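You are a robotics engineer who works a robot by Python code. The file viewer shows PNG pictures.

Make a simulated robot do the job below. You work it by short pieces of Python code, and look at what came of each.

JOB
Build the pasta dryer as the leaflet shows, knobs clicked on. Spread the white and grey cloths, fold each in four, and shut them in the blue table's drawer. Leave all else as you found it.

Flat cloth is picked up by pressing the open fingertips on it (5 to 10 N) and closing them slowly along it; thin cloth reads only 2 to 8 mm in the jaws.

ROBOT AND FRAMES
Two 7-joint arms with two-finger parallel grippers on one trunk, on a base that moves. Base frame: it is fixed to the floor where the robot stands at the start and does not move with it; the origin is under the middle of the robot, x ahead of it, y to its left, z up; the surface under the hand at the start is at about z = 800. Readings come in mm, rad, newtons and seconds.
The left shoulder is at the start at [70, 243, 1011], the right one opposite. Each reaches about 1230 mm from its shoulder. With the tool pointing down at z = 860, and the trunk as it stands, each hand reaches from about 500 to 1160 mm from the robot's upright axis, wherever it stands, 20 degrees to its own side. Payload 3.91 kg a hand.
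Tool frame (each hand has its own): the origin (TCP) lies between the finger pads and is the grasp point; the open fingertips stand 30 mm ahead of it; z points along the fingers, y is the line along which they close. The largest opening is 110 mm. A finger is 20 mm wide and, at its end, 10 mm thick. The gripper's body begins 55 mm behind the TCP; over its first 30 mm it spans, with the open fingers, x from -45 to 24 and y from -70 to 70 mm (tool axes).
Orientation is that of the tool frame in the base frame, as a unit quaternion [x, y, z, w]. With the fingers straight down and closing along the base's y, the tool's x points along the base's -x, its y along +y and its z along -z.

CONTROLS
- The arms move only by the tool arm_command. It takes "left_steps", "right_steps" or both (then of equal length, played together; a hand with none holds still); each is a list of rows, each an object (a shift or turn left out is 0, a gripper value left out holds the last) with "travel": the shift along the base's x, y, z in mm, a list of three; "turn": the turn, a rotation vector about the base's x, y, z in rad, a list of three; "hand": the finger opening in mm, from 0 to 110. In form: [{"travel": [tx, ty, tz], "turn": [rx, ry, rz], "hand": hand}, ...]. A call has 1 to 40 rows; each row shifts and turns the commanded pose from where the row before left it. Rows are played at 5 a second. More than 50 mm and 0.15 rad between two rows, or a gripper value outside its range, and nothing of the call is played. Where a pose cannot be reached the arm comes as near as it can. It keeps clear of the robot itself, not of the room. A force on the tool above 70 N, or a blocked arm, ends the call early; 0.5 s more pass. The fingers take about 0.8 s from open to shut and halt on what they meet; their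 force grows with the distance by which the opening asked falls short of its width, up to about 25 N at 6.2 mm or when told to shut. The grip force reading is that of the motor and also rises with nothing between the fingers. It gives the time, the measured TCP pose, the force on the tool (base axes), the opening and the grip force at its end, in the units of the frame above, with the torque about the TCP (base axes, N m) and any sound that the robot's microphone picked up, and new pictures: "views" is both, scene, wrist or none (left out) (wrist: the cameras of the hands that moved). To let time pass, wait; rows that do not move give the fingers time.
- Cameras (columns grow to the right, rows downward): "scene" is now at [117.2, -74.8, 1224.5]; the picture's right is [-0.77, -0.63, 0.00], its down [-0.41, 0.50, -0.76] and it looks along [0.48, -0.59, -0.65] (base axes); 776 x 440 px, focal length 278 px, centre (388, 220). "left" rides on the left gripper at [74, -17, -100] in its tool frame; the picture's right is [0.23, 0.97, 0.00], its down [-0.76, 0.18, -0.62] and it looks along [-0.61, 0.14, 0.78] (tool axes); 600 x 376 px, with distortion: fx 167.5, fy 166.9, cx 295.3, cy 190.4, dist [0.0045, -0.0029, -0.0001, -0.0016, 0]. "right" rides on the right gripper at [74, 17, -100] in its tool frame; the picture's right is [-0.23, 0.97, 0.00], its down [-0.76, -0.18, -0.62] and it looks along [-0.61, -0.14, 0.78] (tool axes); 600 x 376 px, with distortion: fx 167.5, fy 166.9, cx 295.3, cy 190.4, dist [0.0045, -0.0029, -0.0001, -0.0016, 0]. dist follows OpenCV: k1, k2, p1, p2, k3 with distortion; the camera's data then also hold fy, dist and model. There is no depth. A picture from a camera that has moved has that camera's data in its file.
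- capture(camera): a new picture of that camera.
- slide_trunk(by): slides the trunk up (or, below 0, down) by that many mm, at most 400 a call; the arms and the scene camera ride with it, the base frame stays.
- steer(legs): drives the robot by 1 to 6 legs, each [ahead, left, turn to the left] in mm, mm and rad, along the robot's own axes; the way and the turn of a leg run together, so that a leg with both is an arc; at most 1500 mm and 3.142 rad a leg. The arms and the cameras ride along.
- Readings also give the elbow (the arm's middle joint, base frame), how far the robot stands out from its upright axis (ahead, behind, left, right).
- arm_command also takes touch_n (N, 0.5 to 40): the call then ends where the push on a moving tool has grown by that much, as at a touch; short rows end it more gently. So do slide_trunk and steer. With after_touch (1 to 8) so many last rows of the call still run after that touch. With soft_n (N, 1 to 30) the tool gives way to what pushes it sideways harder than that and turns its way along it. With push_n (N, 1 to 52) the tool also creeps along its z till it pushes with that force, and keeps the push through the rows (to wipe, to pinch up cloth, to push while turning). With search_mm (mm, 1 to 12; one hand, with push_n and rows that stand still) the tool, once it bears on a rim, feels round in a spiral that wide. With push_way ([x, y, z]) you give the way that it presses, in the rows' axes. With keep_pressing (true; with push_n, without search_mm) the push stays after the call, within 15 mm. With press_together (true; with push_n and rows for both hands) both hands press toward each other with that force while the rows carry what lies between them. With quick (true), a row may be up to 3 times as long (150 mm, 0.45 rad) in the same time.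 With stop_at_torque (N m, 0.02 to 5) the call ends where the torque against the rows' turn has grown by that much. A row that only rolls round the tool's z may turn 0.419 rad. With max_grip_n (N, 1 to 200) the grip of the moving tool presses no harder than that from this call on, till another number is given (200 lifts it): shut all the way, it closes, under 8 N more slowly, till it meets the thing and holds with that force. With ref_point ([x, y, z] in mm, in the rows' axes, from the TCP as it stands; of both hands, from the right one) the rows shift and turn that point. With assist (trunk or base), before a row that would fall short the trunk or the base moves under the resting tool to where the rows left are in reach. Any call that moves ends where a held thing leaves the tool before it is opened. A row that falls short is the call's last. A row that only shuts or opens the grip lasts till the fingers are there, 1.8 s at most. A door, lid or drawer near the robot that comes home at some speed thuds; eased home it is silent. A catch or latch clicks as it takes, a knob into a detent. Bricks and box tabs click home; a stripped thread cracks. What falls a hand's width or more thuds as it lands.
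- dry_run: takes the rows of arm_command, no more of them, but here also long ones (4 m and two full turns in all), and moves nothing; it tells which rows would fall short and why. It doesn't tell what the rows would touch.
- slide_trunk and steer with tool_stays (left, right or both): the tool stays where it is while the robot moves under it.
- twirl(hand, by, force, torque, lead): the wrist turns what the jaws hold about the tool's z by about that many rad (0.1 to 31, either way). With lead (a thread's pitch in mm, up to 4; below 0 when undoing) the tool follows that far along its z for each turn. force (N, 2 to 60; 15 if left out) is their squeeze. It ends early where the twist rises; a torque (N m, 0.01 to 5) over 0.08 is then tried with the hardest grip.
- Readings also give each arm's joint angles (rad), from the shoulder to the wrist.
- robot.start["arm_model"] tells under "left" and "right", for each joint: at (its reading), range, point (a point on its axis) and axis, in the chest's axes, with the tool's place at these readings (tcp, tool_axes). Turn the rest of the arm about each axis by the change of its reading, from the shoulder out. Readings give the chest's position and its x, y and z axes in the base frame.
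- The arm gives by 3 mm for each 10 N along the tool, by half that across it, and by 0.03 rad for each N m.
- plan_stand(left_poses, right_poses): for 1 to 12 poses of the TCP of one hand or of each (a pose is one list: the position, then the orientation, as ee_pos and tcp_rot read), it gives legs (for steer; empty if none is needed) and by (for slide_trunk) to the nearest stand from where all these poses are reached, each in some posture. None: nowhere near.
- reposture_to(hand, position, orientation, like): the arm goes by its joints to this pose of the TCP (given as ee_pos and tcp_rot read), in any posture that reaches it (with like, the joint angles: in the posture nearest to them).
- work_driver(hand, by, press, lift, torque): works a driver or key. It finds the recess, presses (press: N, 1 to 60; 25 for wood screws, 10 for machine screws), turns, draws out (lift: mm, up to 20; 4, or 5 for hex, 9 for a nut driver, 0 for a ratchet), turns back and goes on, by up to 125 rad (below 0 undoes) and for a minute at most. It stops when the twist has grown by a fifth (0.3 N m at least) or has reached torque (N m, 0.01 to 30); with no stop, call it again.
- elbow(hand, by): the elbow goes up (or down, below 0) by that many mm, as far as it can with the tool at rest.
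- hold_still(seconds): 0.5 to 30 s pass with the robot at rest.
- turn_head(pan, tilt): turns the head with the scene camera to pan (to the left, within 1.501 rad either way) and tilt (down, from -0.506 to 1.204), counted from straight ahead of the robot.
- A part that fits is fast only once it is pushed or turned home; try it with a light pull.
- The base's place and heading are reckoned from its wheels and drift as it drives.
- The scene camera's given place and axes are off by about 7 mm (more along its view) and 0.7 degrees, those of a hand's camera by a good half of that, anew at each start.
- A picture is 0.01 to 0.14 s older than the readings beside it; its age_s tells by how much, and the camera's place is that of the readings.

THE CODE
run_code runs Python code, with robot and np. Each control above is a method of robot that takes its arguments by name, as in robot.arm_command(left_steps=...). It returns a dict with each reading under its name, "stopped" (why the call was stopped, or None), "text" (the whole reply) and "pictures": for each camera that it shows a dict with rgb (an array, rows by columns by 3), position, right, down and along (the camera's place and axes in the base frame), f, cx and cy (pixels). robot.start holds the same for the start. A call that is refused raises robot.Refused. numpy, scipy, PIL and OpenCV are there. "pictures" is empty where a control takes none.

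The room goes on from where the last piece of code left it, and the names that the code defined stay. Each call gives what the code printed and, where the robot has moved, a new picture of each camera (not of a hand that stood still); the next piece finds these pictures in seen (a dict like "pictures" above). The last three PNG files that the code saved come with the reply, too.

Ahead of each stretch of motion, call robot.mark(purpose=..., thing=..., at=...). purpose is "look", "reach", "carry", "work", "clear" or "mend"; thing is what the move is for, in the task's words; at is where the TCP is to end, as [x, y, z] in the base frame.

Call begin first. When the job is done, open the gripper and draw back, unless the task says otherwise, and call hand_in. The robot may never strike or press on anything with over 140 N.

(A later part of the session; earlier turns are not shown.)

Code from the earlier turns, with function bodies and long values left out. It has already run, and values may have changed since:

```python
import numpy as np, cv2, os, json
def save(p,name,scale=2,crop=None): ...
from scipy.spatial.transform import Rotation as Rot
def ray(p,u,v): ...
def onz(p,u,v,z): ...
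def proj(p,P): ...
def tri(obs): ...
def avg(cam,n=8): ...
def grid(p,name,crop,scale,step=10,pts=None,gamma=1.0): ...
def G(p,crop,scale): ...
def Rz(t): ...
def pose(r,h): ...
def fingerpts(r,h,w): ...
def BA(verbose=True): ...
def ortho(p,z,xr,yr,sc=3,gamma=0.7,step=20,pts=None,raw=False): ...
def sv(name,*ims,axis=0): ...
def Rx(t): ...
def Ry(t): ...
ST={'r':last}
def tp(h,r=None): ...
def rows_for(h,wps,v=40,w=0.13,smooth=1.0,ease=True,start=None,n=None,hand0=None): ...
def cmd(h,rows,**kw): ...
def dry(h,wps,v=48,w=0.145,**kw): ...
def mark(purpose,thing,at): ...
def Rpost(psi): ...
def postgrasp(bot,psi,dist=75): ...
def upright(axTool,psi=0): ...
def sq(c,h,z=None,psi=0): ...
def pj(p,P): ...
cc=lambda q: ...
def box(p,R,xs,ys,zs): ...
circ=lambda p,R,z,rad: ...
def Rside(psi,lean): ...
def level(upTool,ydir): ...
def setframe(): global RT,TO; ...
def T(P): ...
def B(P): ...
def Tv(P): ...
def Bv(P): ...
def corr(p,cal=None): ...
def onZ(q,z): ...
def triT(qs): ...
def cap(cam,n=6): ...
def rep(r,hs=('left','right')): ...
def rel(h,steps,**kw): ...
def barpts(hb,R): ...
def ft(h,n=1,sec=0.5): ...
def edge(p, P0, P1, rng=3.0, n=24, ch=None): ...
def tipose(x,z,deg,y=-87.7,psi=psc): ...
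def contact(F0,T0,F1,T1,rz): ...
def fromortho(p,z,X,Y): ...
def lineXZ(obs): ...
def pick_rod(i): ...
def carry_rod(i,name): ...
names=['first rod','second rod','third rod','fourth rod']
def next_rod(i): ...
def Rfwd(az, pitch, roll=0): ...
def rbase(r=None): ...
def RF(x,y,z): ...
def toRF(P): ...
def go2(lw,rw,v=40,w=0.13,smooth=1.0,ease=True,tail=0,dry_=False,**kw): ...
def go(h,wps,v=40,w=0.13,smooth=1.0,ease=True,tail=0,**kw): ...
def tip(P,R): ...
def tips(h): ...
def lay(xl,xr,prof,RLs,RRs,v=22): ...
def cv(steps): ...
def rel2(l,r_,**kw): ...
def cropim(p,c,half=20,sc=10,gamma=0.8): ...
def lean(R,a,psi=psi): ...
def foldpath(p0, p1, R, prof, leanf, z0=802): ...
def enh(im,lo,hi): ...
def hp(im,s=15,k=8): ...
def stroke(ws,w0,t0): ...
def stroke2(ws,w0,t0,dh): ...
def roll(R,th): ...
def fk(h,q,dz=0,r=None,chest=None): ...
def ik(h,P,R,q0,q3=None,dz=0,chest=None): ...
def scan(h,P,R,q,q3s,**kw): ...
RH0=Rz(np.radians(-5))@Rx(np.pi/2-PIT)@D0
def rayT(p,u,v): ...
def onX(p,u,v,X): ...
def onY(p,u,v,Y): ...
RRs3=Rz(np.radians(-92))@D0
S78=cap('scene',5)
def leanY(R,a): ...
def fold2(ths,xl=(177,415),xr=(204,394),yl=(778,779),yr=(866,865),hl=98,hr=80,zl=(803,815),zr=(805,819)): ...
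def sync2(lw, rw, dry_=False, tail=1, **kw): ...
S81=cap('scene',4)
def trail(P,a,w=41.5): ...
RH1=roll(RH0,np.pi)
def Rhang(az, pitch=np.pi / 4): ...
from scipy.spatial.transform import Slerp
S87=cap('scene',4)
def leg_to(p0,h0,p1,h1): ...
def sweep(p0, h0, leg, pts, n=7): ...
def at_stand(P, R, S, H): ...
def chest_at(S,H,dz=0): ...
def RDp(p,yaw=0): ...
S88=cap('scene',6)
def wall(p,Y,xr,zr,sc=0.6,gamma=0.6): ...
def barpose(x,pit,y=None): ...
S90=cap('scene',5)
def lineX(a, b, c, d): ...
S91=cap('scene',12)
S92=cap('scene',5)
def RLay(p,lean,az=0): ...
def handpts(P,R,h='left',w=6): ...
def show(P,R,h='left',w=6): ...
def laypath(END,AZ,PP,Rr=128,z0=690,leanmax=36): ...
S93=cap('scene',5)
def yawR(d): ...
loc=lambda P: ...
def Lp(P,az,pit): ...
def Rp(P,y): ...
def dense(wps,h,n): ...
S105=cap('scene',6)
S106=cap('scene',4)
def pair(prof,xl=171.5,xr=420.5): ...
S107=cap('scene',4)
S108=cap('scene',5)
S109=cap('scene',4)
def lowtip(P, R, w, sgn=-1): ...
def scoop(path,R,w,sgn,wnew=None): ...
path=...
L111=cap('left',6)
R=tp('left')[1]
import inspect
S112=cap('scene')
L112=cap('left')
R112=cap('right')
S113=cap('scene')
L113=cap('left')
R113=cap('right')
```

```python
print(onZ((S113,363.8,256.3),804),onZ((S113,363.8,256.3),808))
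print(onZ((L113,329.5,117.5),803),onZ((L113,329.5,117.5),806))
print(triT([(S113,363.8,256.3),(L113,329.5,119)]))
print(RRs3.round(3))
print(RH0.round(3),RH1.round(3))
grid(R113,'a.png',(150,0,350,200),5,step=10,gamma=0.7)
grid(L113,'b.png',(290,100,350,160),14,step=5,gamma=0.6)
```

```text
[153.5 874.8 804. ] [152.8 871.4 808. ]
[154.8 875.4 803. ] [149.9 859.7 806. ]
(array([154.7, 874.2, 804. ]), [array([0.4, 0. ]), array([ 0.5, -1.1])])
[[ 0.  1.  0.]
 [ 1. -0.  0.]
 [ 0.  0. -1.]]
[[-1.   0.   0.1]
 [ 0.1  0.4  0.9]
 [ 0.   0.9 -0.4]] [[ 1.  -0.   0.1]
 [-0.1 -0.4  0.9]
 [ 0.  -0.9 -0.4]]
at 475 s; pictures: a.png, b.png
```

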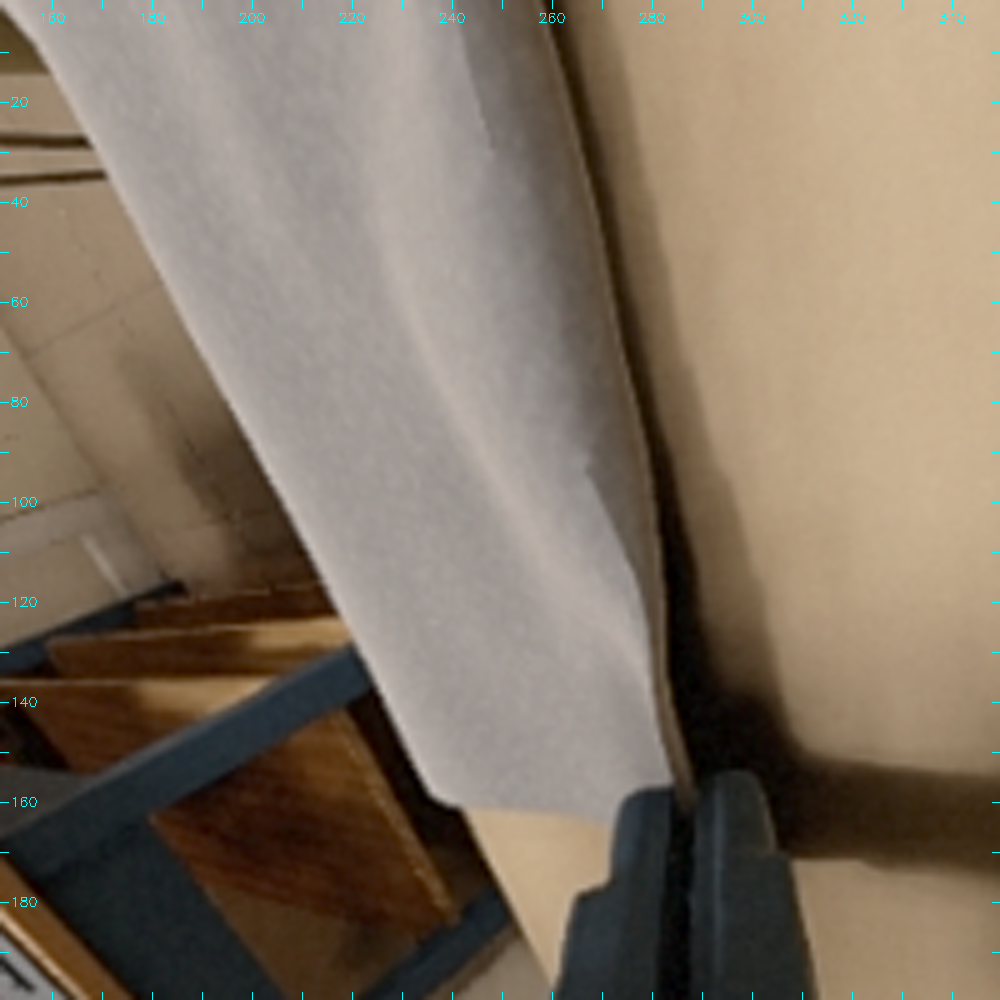

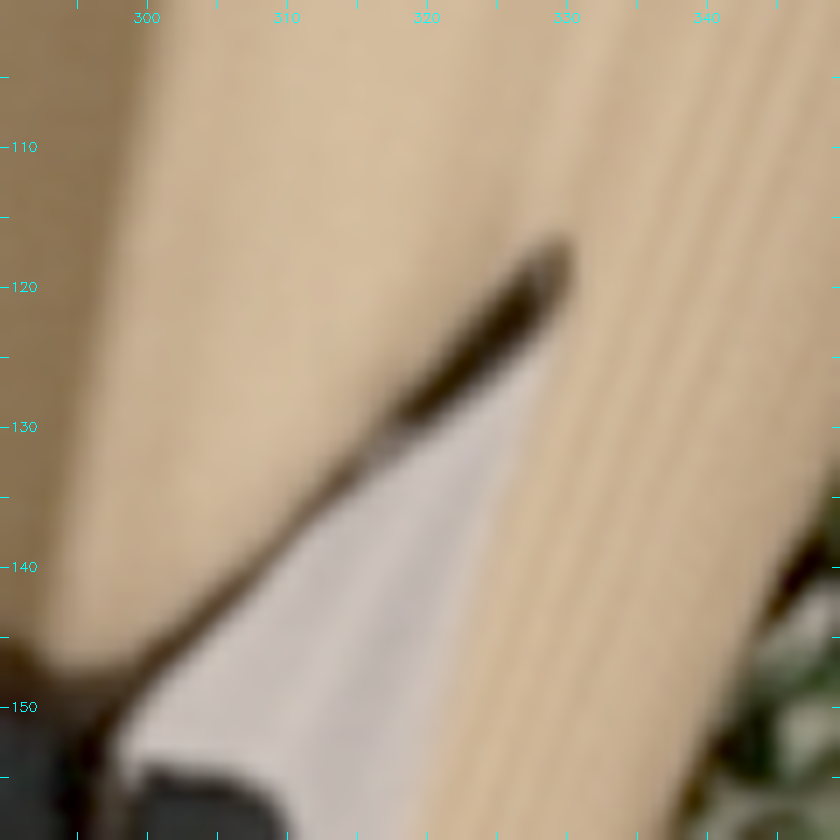

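```python
p,R=tp('right');y=R[:,1];z=R[:,2]
mark('clear','grey cloth',p+np.array([0,20,35]))
st=[{'hand':14,'travel':-5*y},{'hand':26,'travel':-6*y},{'travel':[0,9,2]},{'travel':[0,11,7]},{'travel':[-3,8,18]}]
p1=p+sum(np.array(s['travel'],float) for s in st)
goal=tip([179,868.5,822],RRs3)
Rm=Slerp([0,1],Rot.from_matrix([R,RRs3]))
wps=[(p1+np.array([-25,0,25]),Rm(0.12).as_matrix(),28),(np.array([290,885,895.]),Rm(0.55).as_matrix(),32),(np.array([195,870,880.]),Rm(0.95).as_matrix(),32),(goal,RRs3,32)]
rows=rows_for('right',wps,v=40,w=0.13,start=(p1,R),hand0=26)
allr=cv(st)+rows
print(len(allr),robot.dry_run(right_steps=allr)['text'])
```

```text
20 every row is in reach
at 475 s; pictures: scene
```

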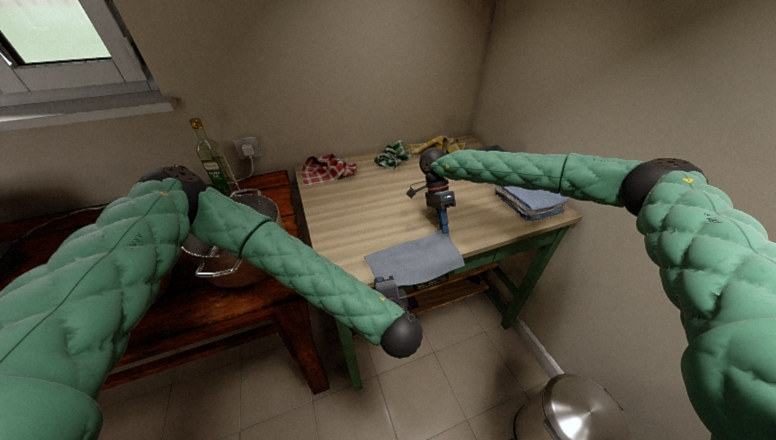

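```python
rel('right',st)
mark('reach','grey cloth',goal)
go('right',wps,v=40,w=0.13)
print(tips('right'))
S114=cap('scene');L114=cap('left');R114=cap('right')
grid(S114,'a.png',(330,200,490,320),6,step=10,gamma=0.8)
sv('b.png',ortho(R114,804,(120,260),(800,930),sc=6,step=10,pts=[[179,868.5]]))
sv('c.png',ortho(S114,803,(120,470),(730,930),sc=3))
```

```text
right T [417.8 910.2 871.9] z [-0.0, -0.532, -0.847] y [-0.0, 0.847, -0.532] F [-0.5  0.1  0.4] Tq [0.03, -0.09, 0.05] w 25.5 gf 0.1 elb [ 646.  574. 1161.] q [1.48, 0.63, -1.75, 1.44, -1.32, 1.8, -1.0]
t 476.4 stopped None []
right T [178.4 868.2 852.1] z [0.0, 0.0, -1.0] y [0.999, -0.039, 0.0] F [-0.1 -0.6  0. ] Tq [0.08, -0.04, 0.01] w 31.5 gf 0.0 elb [ 597.  621. 1176.] q [1.52, 0.51, -1.82, 1.87, -1.7, 1.32, 1.18]
t 479.8 stopped None []
[178.4 868.2 822.1]
at 480 s; pictures: scene, right, a.png, b.png, c.png
```

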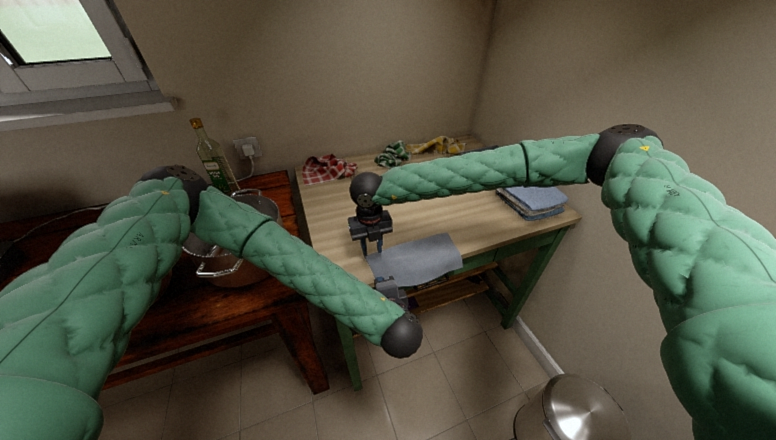

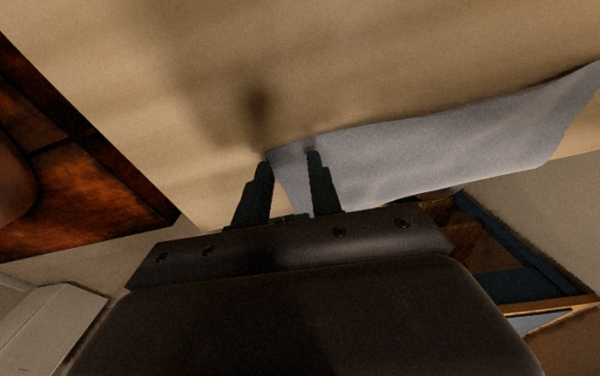

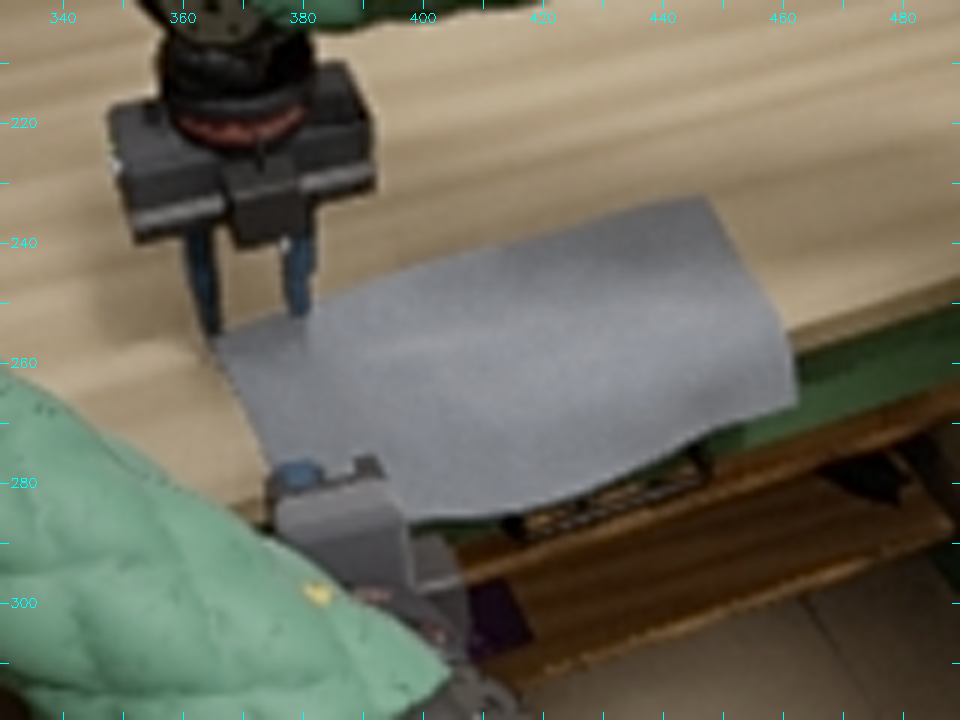

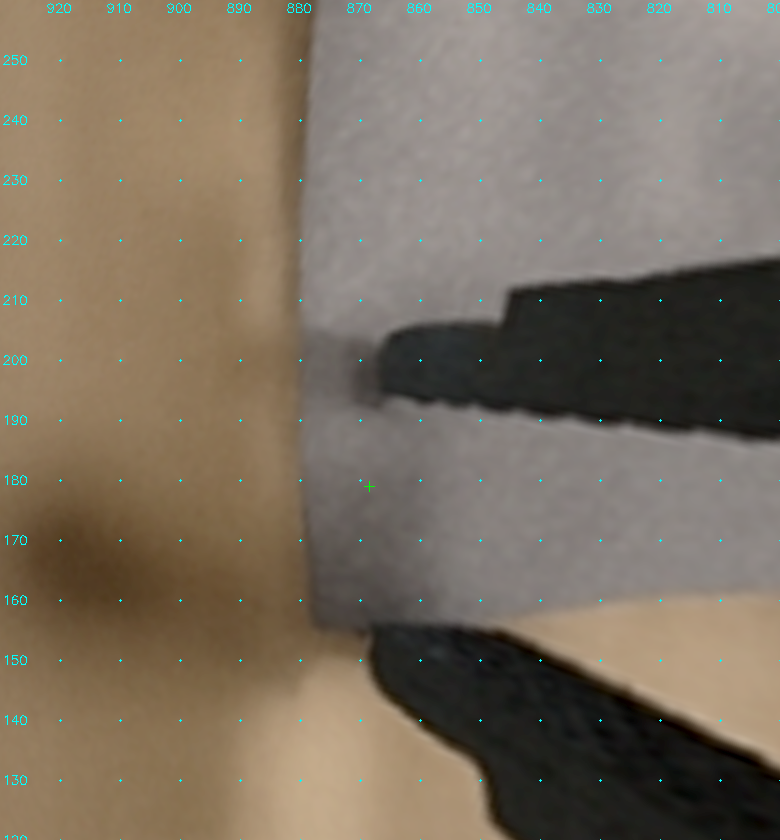

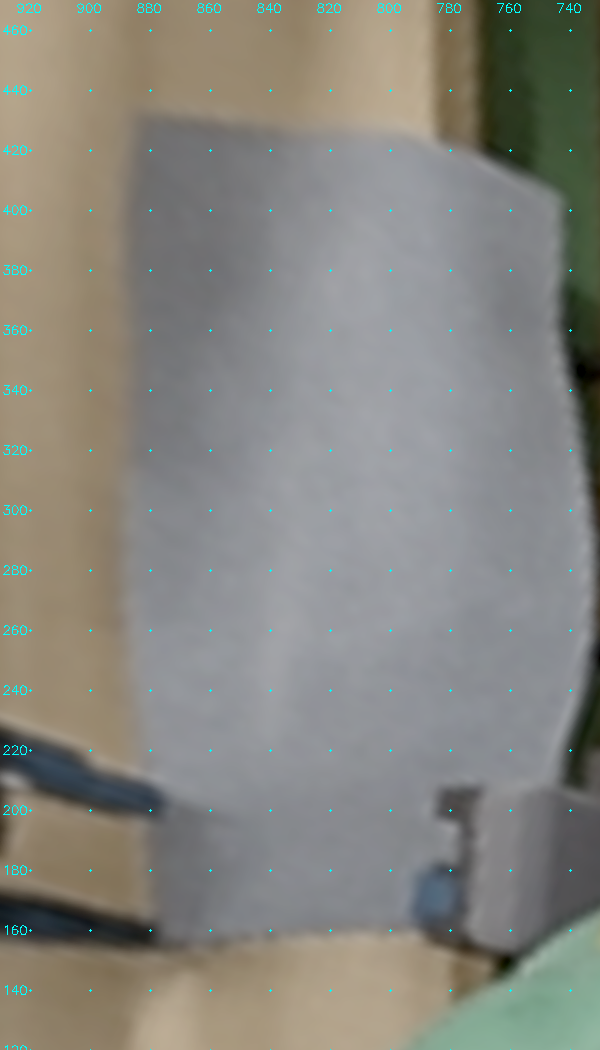

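```python
mark('reach','grey cloth',tip([179.5,870.5,804],RRs3))
go('right',[(tip([179.5,870.5,809],RRs3),RRs3)],v=14)
rel('right',[{}]*5+[{'hand':w,'travel':[2.3,0,0]} for w in (27,22,17,12,7,0)]+[{},{},{}],push_n=7)
print(tips('right'))
S115=cap('scene');L115=cap('left');R115=cap('right')
grid(S115,'a.png',(330,200,490,320),6,step=10,gamma=0.8)
grid(R115,'b.png',(220,100,380,230),6,step=10,gamma=0.6)
grid(L115,'c.png',(260,60,400,200),7,step=10,gamma=0.6)
```

```text
right T [180.2 870.9 839. ] z [-0.001, -0.002, -1.0] y [1.0, -0.03, -0.001] F [-0.5 -0.2  0.2] Tq [0.04, -0.09, 0.02] w 31.5 gf 0.1 elb [ 596.  621. 1169.] q [1.51, 0.5, -1.83, 1.86, -1.71, 1.31, 1.16]
t 480.4 stopped None []
right T [192.1 870.2 832.4] z [-0.005, -0.006, -1.0] y [0.999, -0.034, -0.005] F [-2.3 -2.2  6.9] Tq [-0.02, 0.03, -0.01] w 5.5 gf 2.7 elb [ 604.  615. 1164.] q [1.5, 0.52, -1.83, 1.85, -1.72, 1.31, 1.14]
t 483.4 stopped None []
[191.9 870.  802.4]
at 484 s; pictures: scene, right, a.png, b.png, c.png
```

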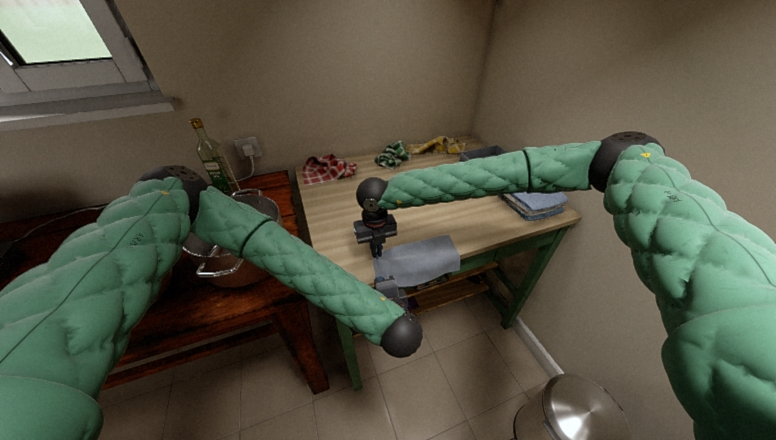

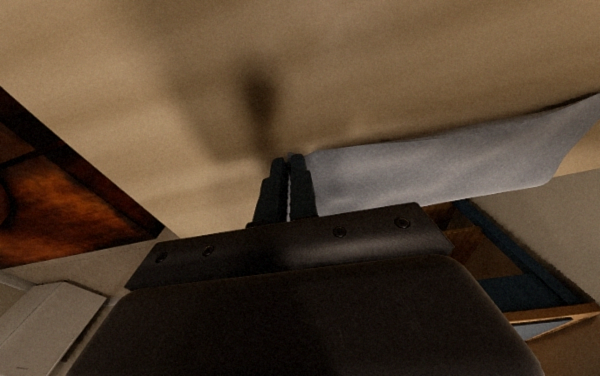

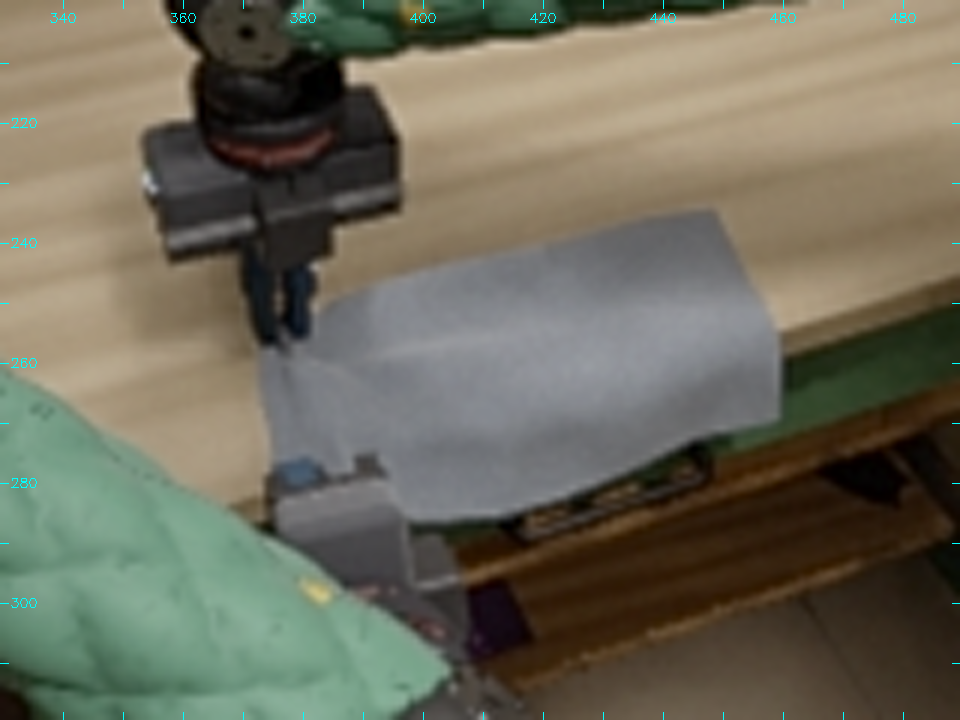

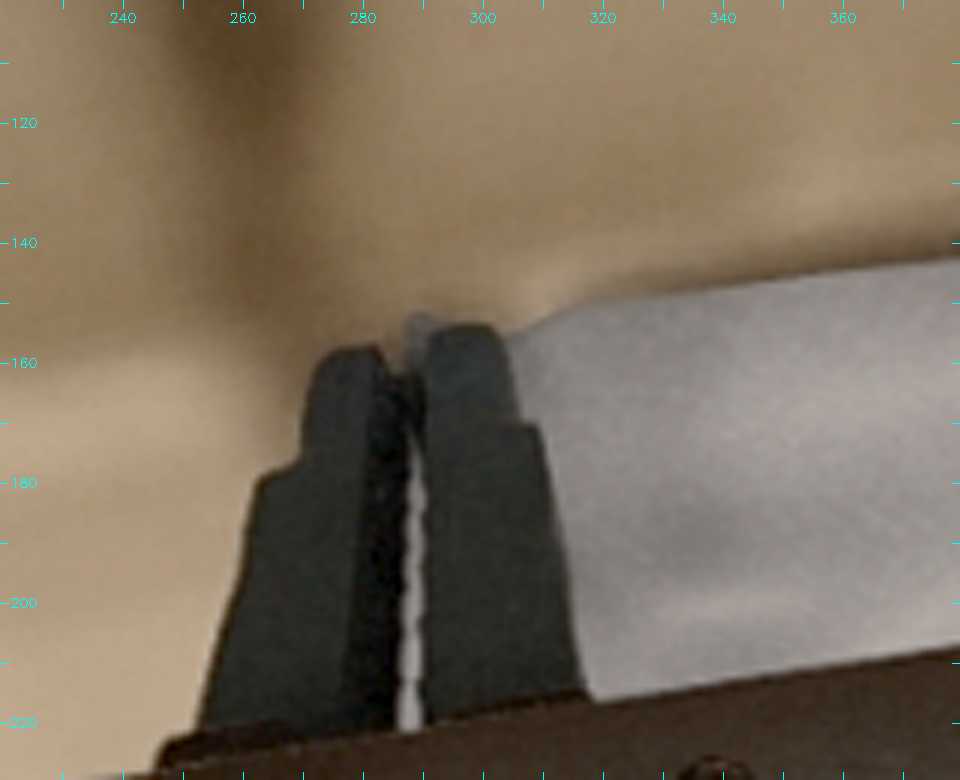

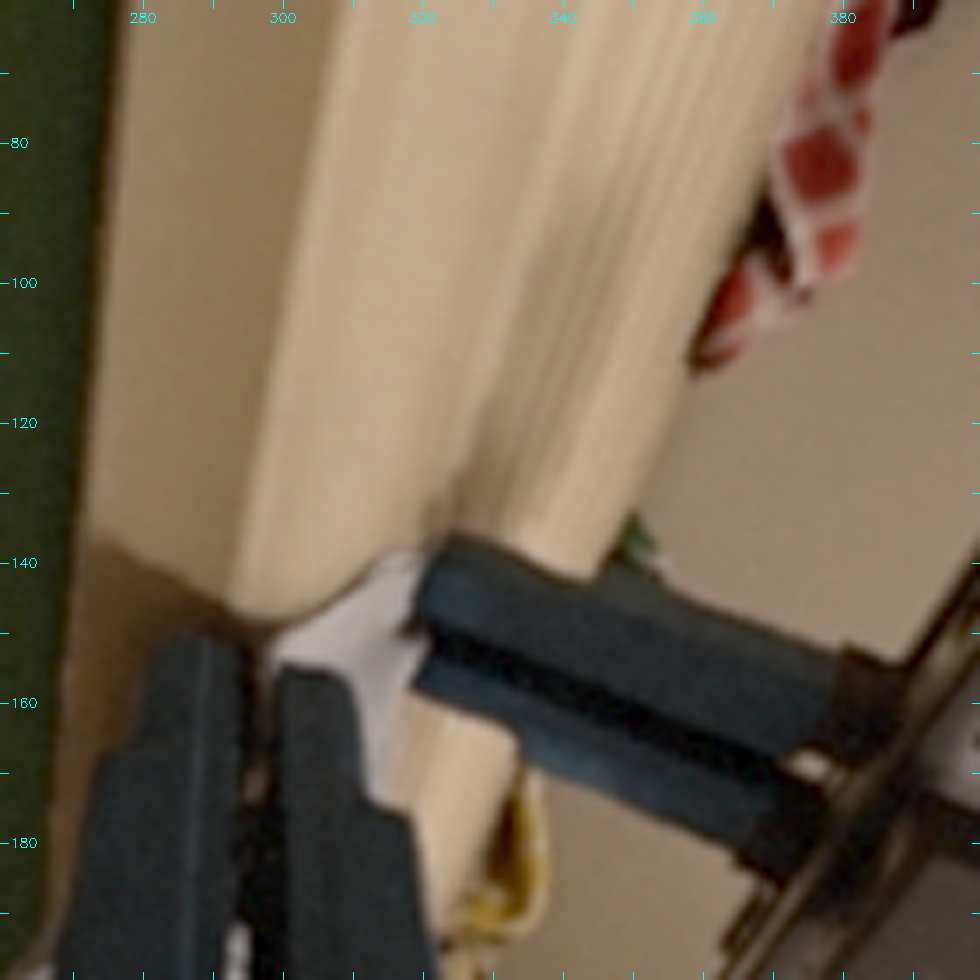

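```python
S116=cap('scene',3);R116=cap('right',3)
ims=[ortho(s,804,(140,460),(720,910),sc=2.4) for s in (S113,S114,S115)]
sv('a.png',*ims,axis=1)
sv('b.png',ortho(R114,804,(140,460),(720,910),sc=2.6),ortho(R116,804,(140,460),(720,910),sc=2.6),axis=1)
grid(R116,'c.png',(440,60,600,220),6,step=10,gamma=0.6)
print(np.abs(S116['rgb'].astype(int)-S115['rgb'].astype(int))[225:290,400:465].mean())
```

```text
0.9892702169625247
at 484 s; pictures: a.png, b.png, c.png
```

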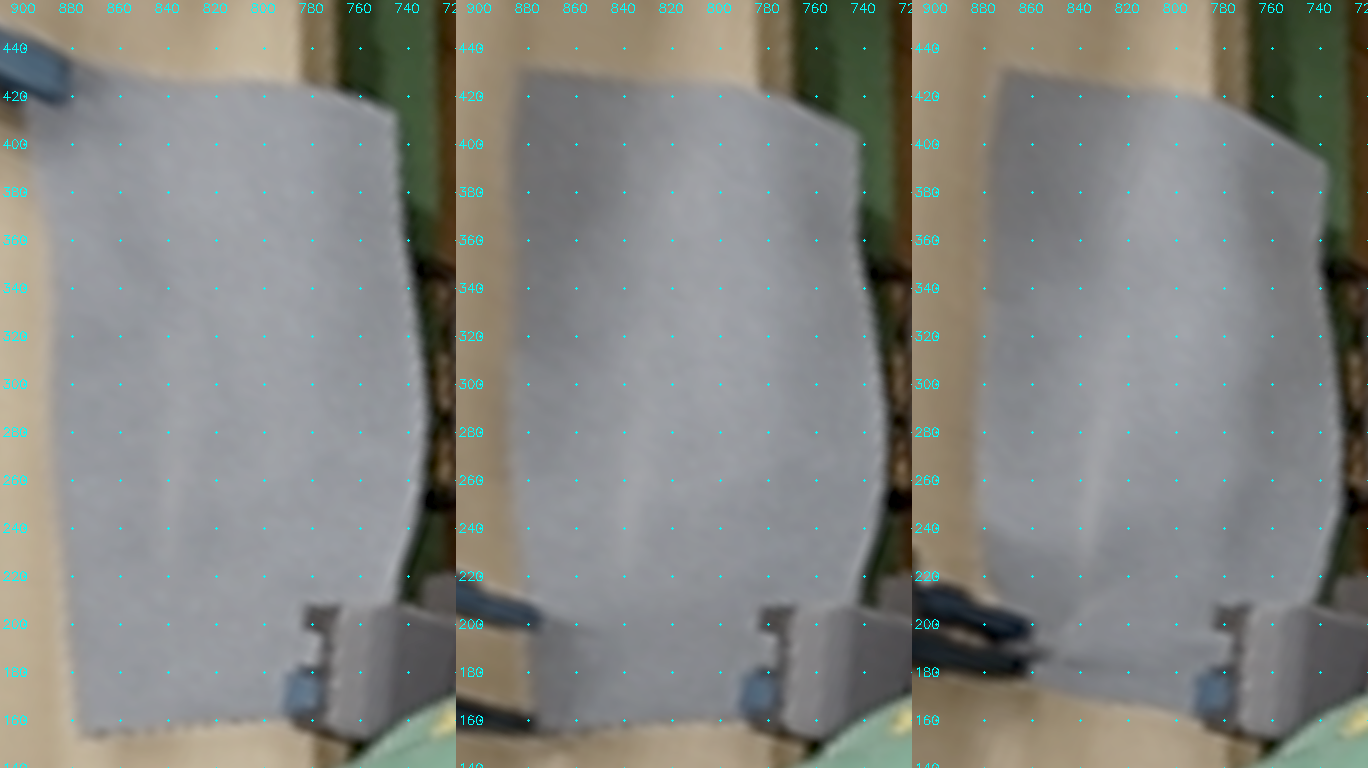

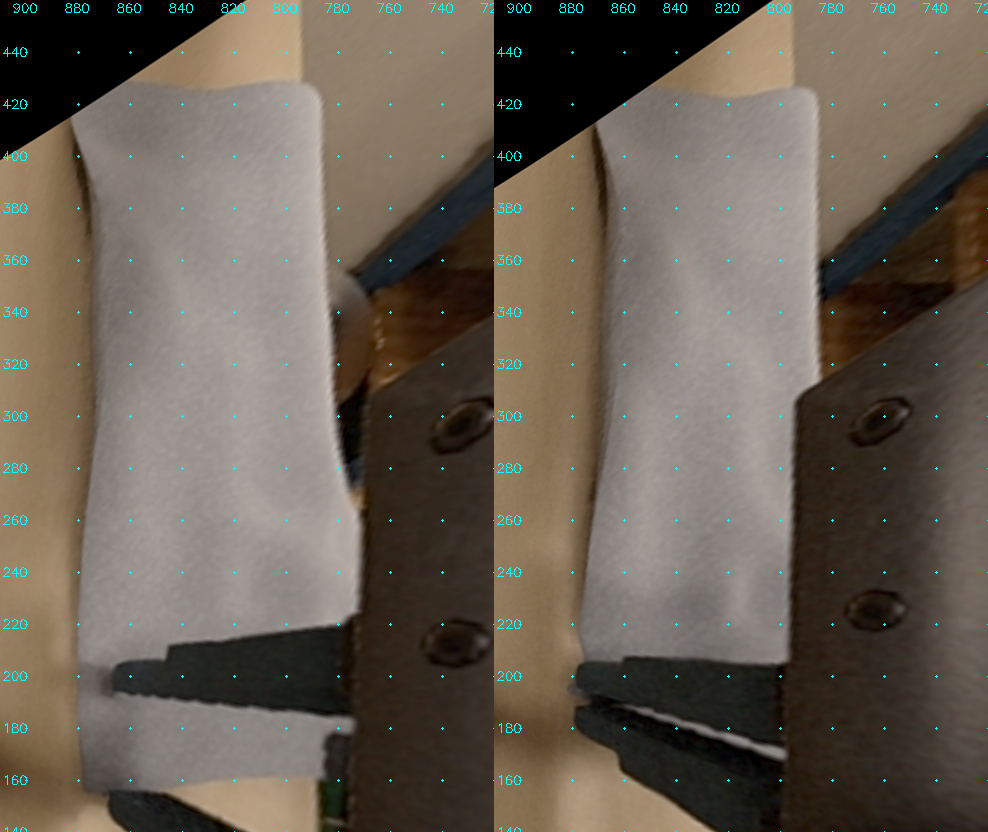

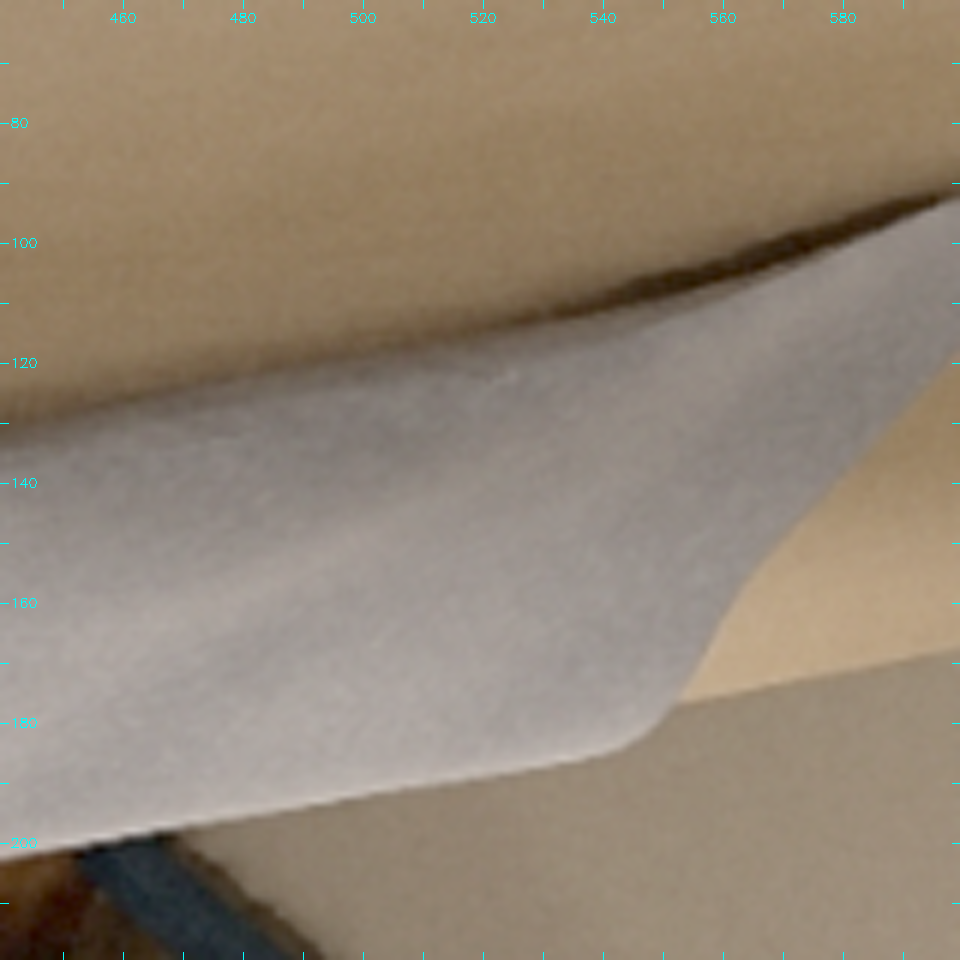

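```python
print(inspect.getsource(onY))
for nm,s,px,cr in (('113',S113,(464,265.2),(447,232)),('114',S114,(462.3,266.8),(447,232.4)),('115',S115,(459.5,269),(448.5,234.6))):
    print(nm,'hem corner',[onY((s,*px),y).round(0).tolist() for y in (765,772,780)],'crease',onZ((s,*cr),804).round(0),onZ((s,*cr),808).round(0))
for px in ((312,245),(296,170),(333,290),(580,216),(470,135)):
    print(px,onZ((S115,*px),802).round(0))
names=[k for k in globals() if isinstance(globals()[k],dict) and 'rgb' in globals()[k]]
print(names)
```

```text
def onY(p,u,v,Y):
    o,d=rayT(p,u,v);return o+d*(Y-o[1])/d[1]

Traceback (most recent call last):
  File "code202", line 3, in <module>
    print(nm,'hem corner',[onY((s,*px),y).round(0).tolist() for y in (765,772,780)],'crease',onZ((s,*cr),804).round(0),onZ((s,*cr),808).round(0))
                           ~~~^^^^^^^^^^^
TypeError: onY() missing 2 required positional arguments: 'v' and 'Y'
at 484 s; pictures: none, as the robot has not moved
```

```python
for nm,s,px,cr in (('113',S113,(464,265.2),(447,232)),('114',S114,(462.3,266.8),(447,232.4)),('115',S115,(459.5,269),(448.5,234.6))):
    print(nm,'hem corner',[onY(s,*px,y).round(0).tolist() for y in (765,772,780)],'crease',onZ((s,*cr),804).round(0),onZ((s,*cr),808).round(0))
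for px in ((312,245),(296,170),(333,290),(580,216),(470,135)):
    print(px,onZ((S115,*px),802).round(0))
names=[k for k in list(globals()) if isinstance(globals()[k],dict) and 'rgb' in globals()[k]]
print(names)
```

```text
113 hem corner [[429.0, 765.0, 774.0], [436.0, 772.0, 764.0], [443.0, 780.0, 751.0]] crease [432. 882. 804.] [430. 879. 808.]
114 hem corner [[424.0, 765.0, 770.0], [430.0, 772.0, 759.0], [437.0, 780.0, 747.0]] crease [431. 882. 804.] [428. 878. 808.]
115 hem corner [[416.0, 765.0, 763.0], [422.0, 772.0, 752.0], [429.0, 780.0, 739.0]] crease [431. 871. 804.] [428. 868. 808.]
(312, 245) [ 15. 976. 802.]
(296, 170) [  12. 1445.  802.]
(333, 290) [ 45. 792. 802.]
(580, 216) [896. 800. 802.]
(470, 135) [ 891. 1484.  802.]
['S0', 'S1', 'S2', 's', 'L2', 'L3', 'L4', 'L5', 'R5', 'S5', 'L6', 'R6', 'L7', 'L8', 'L9', 'R7', 'S7', 'L10', 'S10', 'L11', 'S11', 'L12', 'R12', 'S12', 'L13', 'L14', 'S14', 'R14', 'L15', 'S15', 'R15', 'L16', 'S16', 'R16', 'R17', 'L17', 'R18', 'L18', 'S18', 'L19', 'R19', 'S19', 'L20', 'L21', 'L22', 'L23', 'S23', 'R23', 'L24', 'L25', 'L26', 'L27', 'L28', 'L29', 'L30', 'R30', 'L31', 'L32', 'L33', 'L34', 'L35', 'L36', 'L37', 'L38', 'R38', 'S39', 'R39', 'S40', 'S41', 'S42', 'L43', 'S43', 'S44', 'S45', 'R45', 'R46', 'R47', 'S48', 'L48', 'R48', 'S49', 'L49', 'R49', 'L50', 'S50', 'R50', 'L51', 'S51', 'R51', 'S52', 'L52', 'R52', 'S53', 'L53', 'R53', 'S54', 'L54', 'R54', 'S55', 'L55', 'R55', 'L56', 'R56', 'L57', 'R57', 'S58', 'L58', 'R58', 'L59', 'R59', 'S60', 'L60', 'R60', 'L61', 'R61', 'L62', 'R62', 'L63', 'R63', 'L64', 'R64', 'L65', 'R65', 'S65', 'L66', 'S66', 'L67', 'S67', 'L68', 'S68', 'R68', 'L69', 'S69', 'L70', 'S70', 'R70', 'L71', 'S71', 'R71', 'L72', 'S72', 'R72', 'L73', 'S73', 'L74', 'L75', 'L76', 'L77', 'R78', 'S78', 'R79', 'R80', 'L80',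 'S81', 'L81', 'R81', 'L82', 'R82', 'L83', 'R83', 'L84', 'L85', 'L86', 'S87', 'L87', 'R87', 'S88', 'R88', 'L88', 'R89', 'S90', 'L90', 'R90', 'S91', 'L91', 'S92', 'L92', 'R92', 'S93', 'L93', 'L94', 'S94', 'L95', 'S95', 'R96', 'R97', 'S98', 'L98', 'R98', 'S99', 'L99', 'R99', 'S100', 'L100', 'L101', 'L102', 'S102', 'S103', 'R103', 'L103', 'S104', 'R104', 'L104', 'S105', 'R105', 'L105', 'S106', 'R106', 'L106', 'S107', 'R107', 'L107', 'S108', 'R108', 'L108', 'L109', 'S109', 'L110', 'L111', 'S112', 'L112', 'R112', 'S113', 'L113', 'R113', 'S114', 'L114', 'R114', 'S115', 'L115', 'R115', 'S116', 'R116']
at 484 s; pictures: none, as the robot has not moved
```

```python
ims=[]
for s in (S78,S81,S87,S88,S90,S91,S92,S93):
    im=ortho(s,804,(140,470),(720,920),sc=1.7);cv2.putText(im,str(s['st']['clock']),(100,40),cv2.FONT_HERSHEY_SIMPLEX,0.7,(0,0,255),2);ims.append(im)
sv('a.png',np.concatenate(ims[:4],1),np.concatenate(ims[4:],1))
ims=[]
for s in (S105,S106,S107,S108,S109,S113,S114,S115):
    im=ortho(s,804,(140,470),(720,920),sc=1.7);cv2.putText(im,str(s['st']['clock']),(100,40),cv2.FONT_HERSHEY_SIMPLEX,0.7,(0,0,255),2);ims.append(im)
sv('b.png',np.concatenate(ims[:4],1),np.concatenate(ims[4:],1))
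```

```text
at 484 s; pictures: a.png, b.png
```

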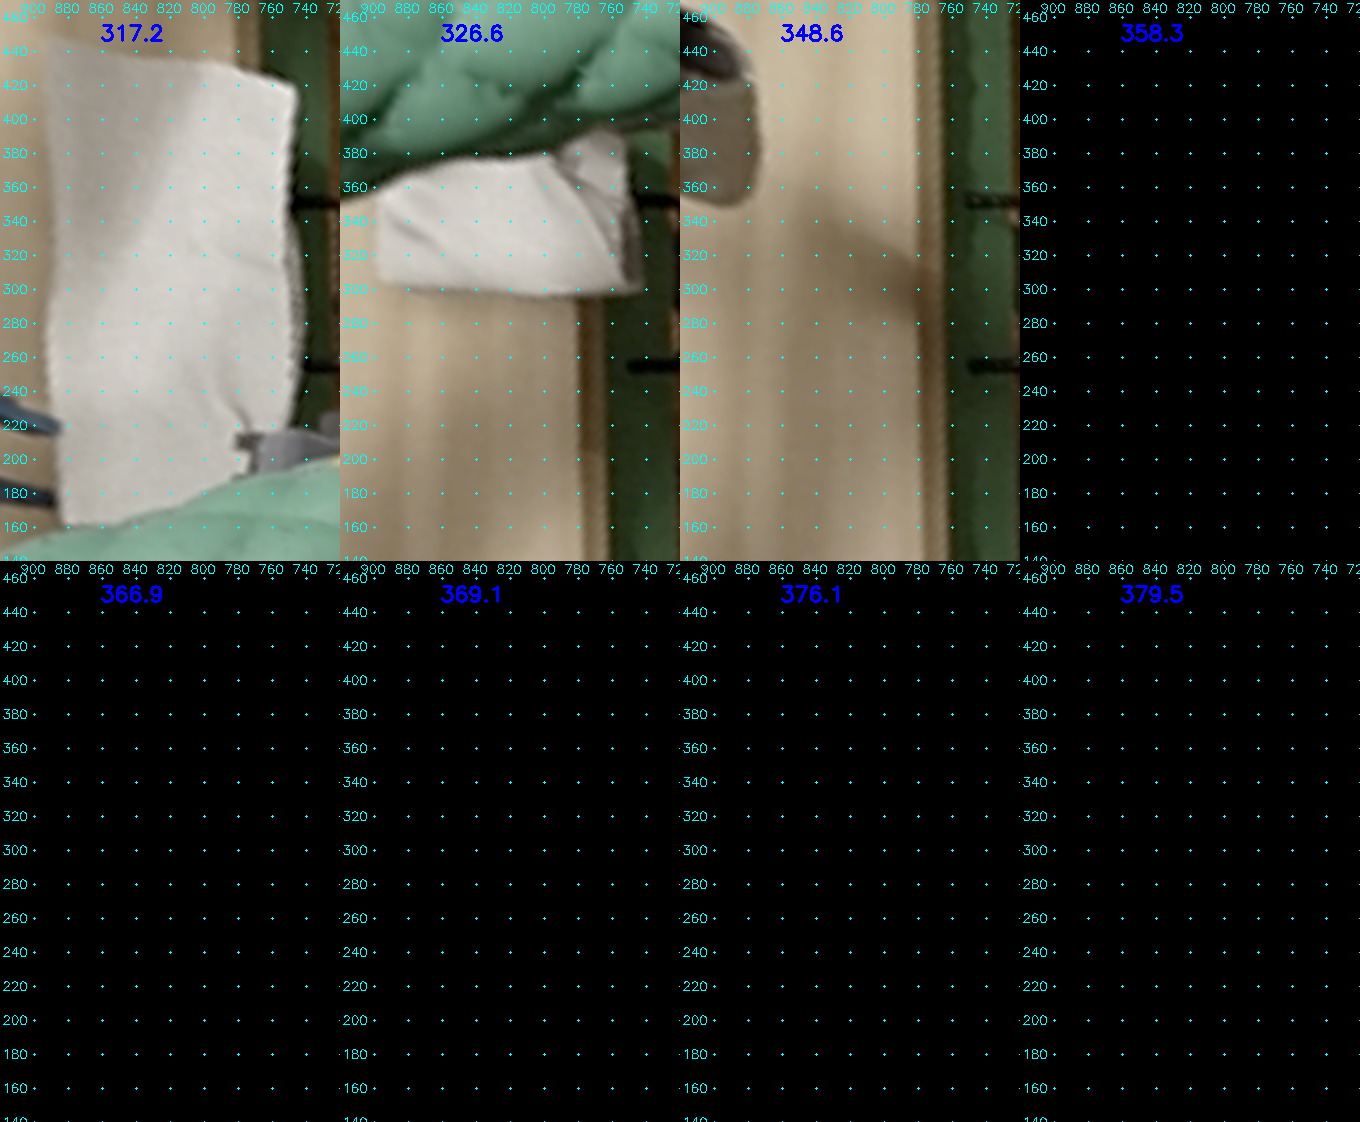

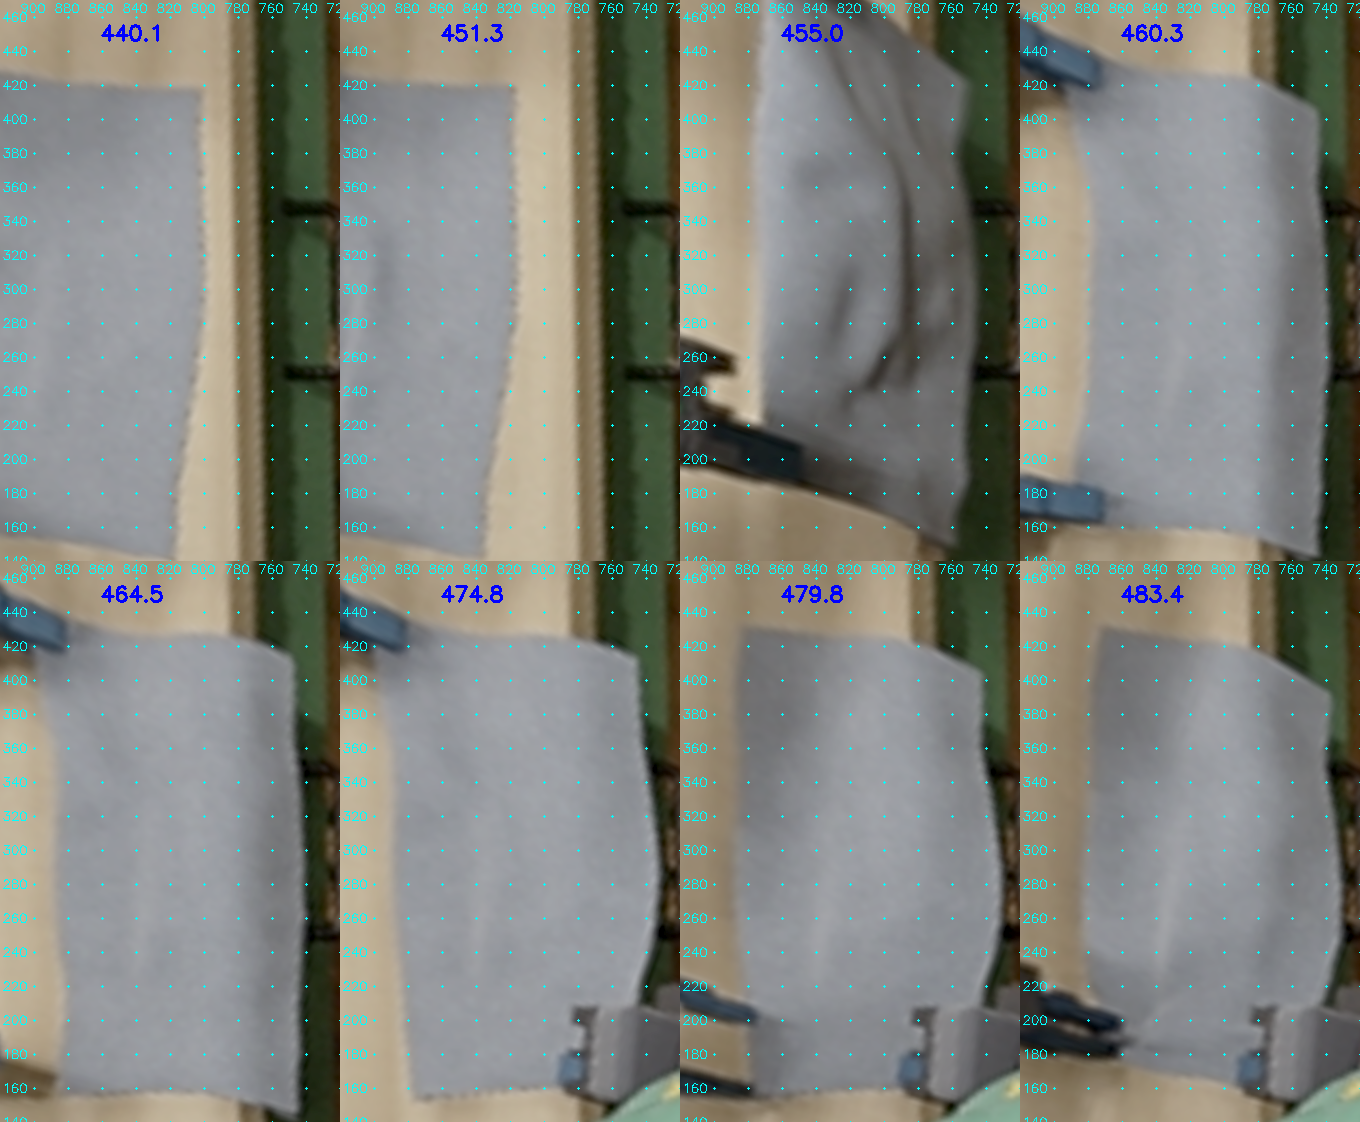

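```python
from scipy.interpolate import CubicSpline, PchipInterpolator
def pair(PL,psi,th,d,dy,lean):
    M=Rz(psi);Rl=M@roll(RH0,th);Rr=M@leanY(RRs3,lean)
    PR=np.array(PL,float)+M@np.array([d*np.cos(th),dy,-d*np.sin(th)])
    return (tip(PL,Rl),Rl),(tip(PR,Rr),Rr)
key=np.array([ # x,y,z,psi,th,d,dy,lean
 [170.1,779.5,804.1,0,0,22,90.5,0],
 [174,781,835,-1,12,20,88,0.02],
 [205,802,900,-9,38,16,86,0.06],
 [262,830,965,-18,62,14,85,0.11],
 [320,845,1008,-22,78,13,85,0.15]])
u=np.array([0,0.16,0.44,0.74,1.0]);sp=PchipInterpolator(u,key)
n=13;wt=np.ones(n);wt[0]=0.6;wt[-1]=0.5;tt=np.cumsum(wt)/wt.sum()
lw=[];rw=[]
for k in sp(tt):
    a,b=pair(k[:3],np.radians(k[3]),np.radians(k[4]),k[5],k[6],k[7]);lw.append(a);rw.append(b)
    print((a[0]+30*a[1][:,2]).round(),(b[0]+30*b[1][:,2]).round())
sync2(lw,rw,dry_=True)
```

```text
[171. 780. 813.] [192. 869. 812.]
[173. 781. 829.] [194. 869. 826.]
[177. 783. 847.] [199. 870. 841.]
[186. 789. 866.] [208. 874. 859.]
[197. 797. 886.] [221. 881. 877.]
[208. 804. 905.] [235. 887. 895.]
[222. 812. 924.] [251. 893. 913.]
[239. 820. 942.] [269. 900. 930.]
[256. 828. 959.] [288. 907. 947.]
[273. 834. 975.] [306. 912. 962.]
[291. 839. 989.] [325. 917. 976.]
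[ 310.  843. 1002.] [345. 921. 989.]
[ 320.  845. 1008.] [354. 923. 995.]
every row is in reach
at 484 s; pictures: scene
```

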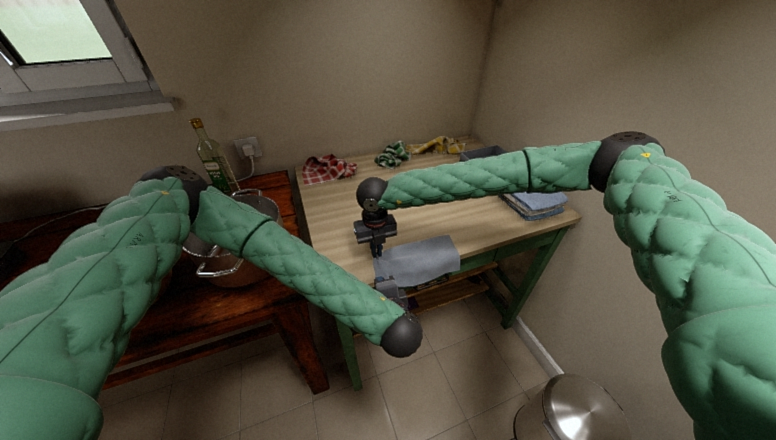

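```python
mark('work','grey cloth',lw[-1][0])
sync2(lw,rw)
print(tips('left'),tips('right'))
S117=cap('scene');L117=cap('left');R117=cap('right')
grid(S117,'a.png',(340,150,520,310),5.5,step=10,gamma=0.8)
sv('b.png',ortho(S117,804,(240,480),(700,940),sc=4))
sv('c.png',(255*(L117['rgb']/255.)**0.7).astype(np.uint8),(255*(R117['rgb']/255.)**0.7).astype(np.uint8))
```

```text
Traceback (most recent call last):
  File "code206", line 2, in <module>
    sync2(lw,rw)
    ~~~~~^^^^^^^
  File "code141", line 24, in sync2
    r=robot.arm_command(**out,**kw);ST['r']=r;rep(r);return r
Refused: row 4 steps farther than a row can; nothing moved
at 484 s; pictures: scene
```

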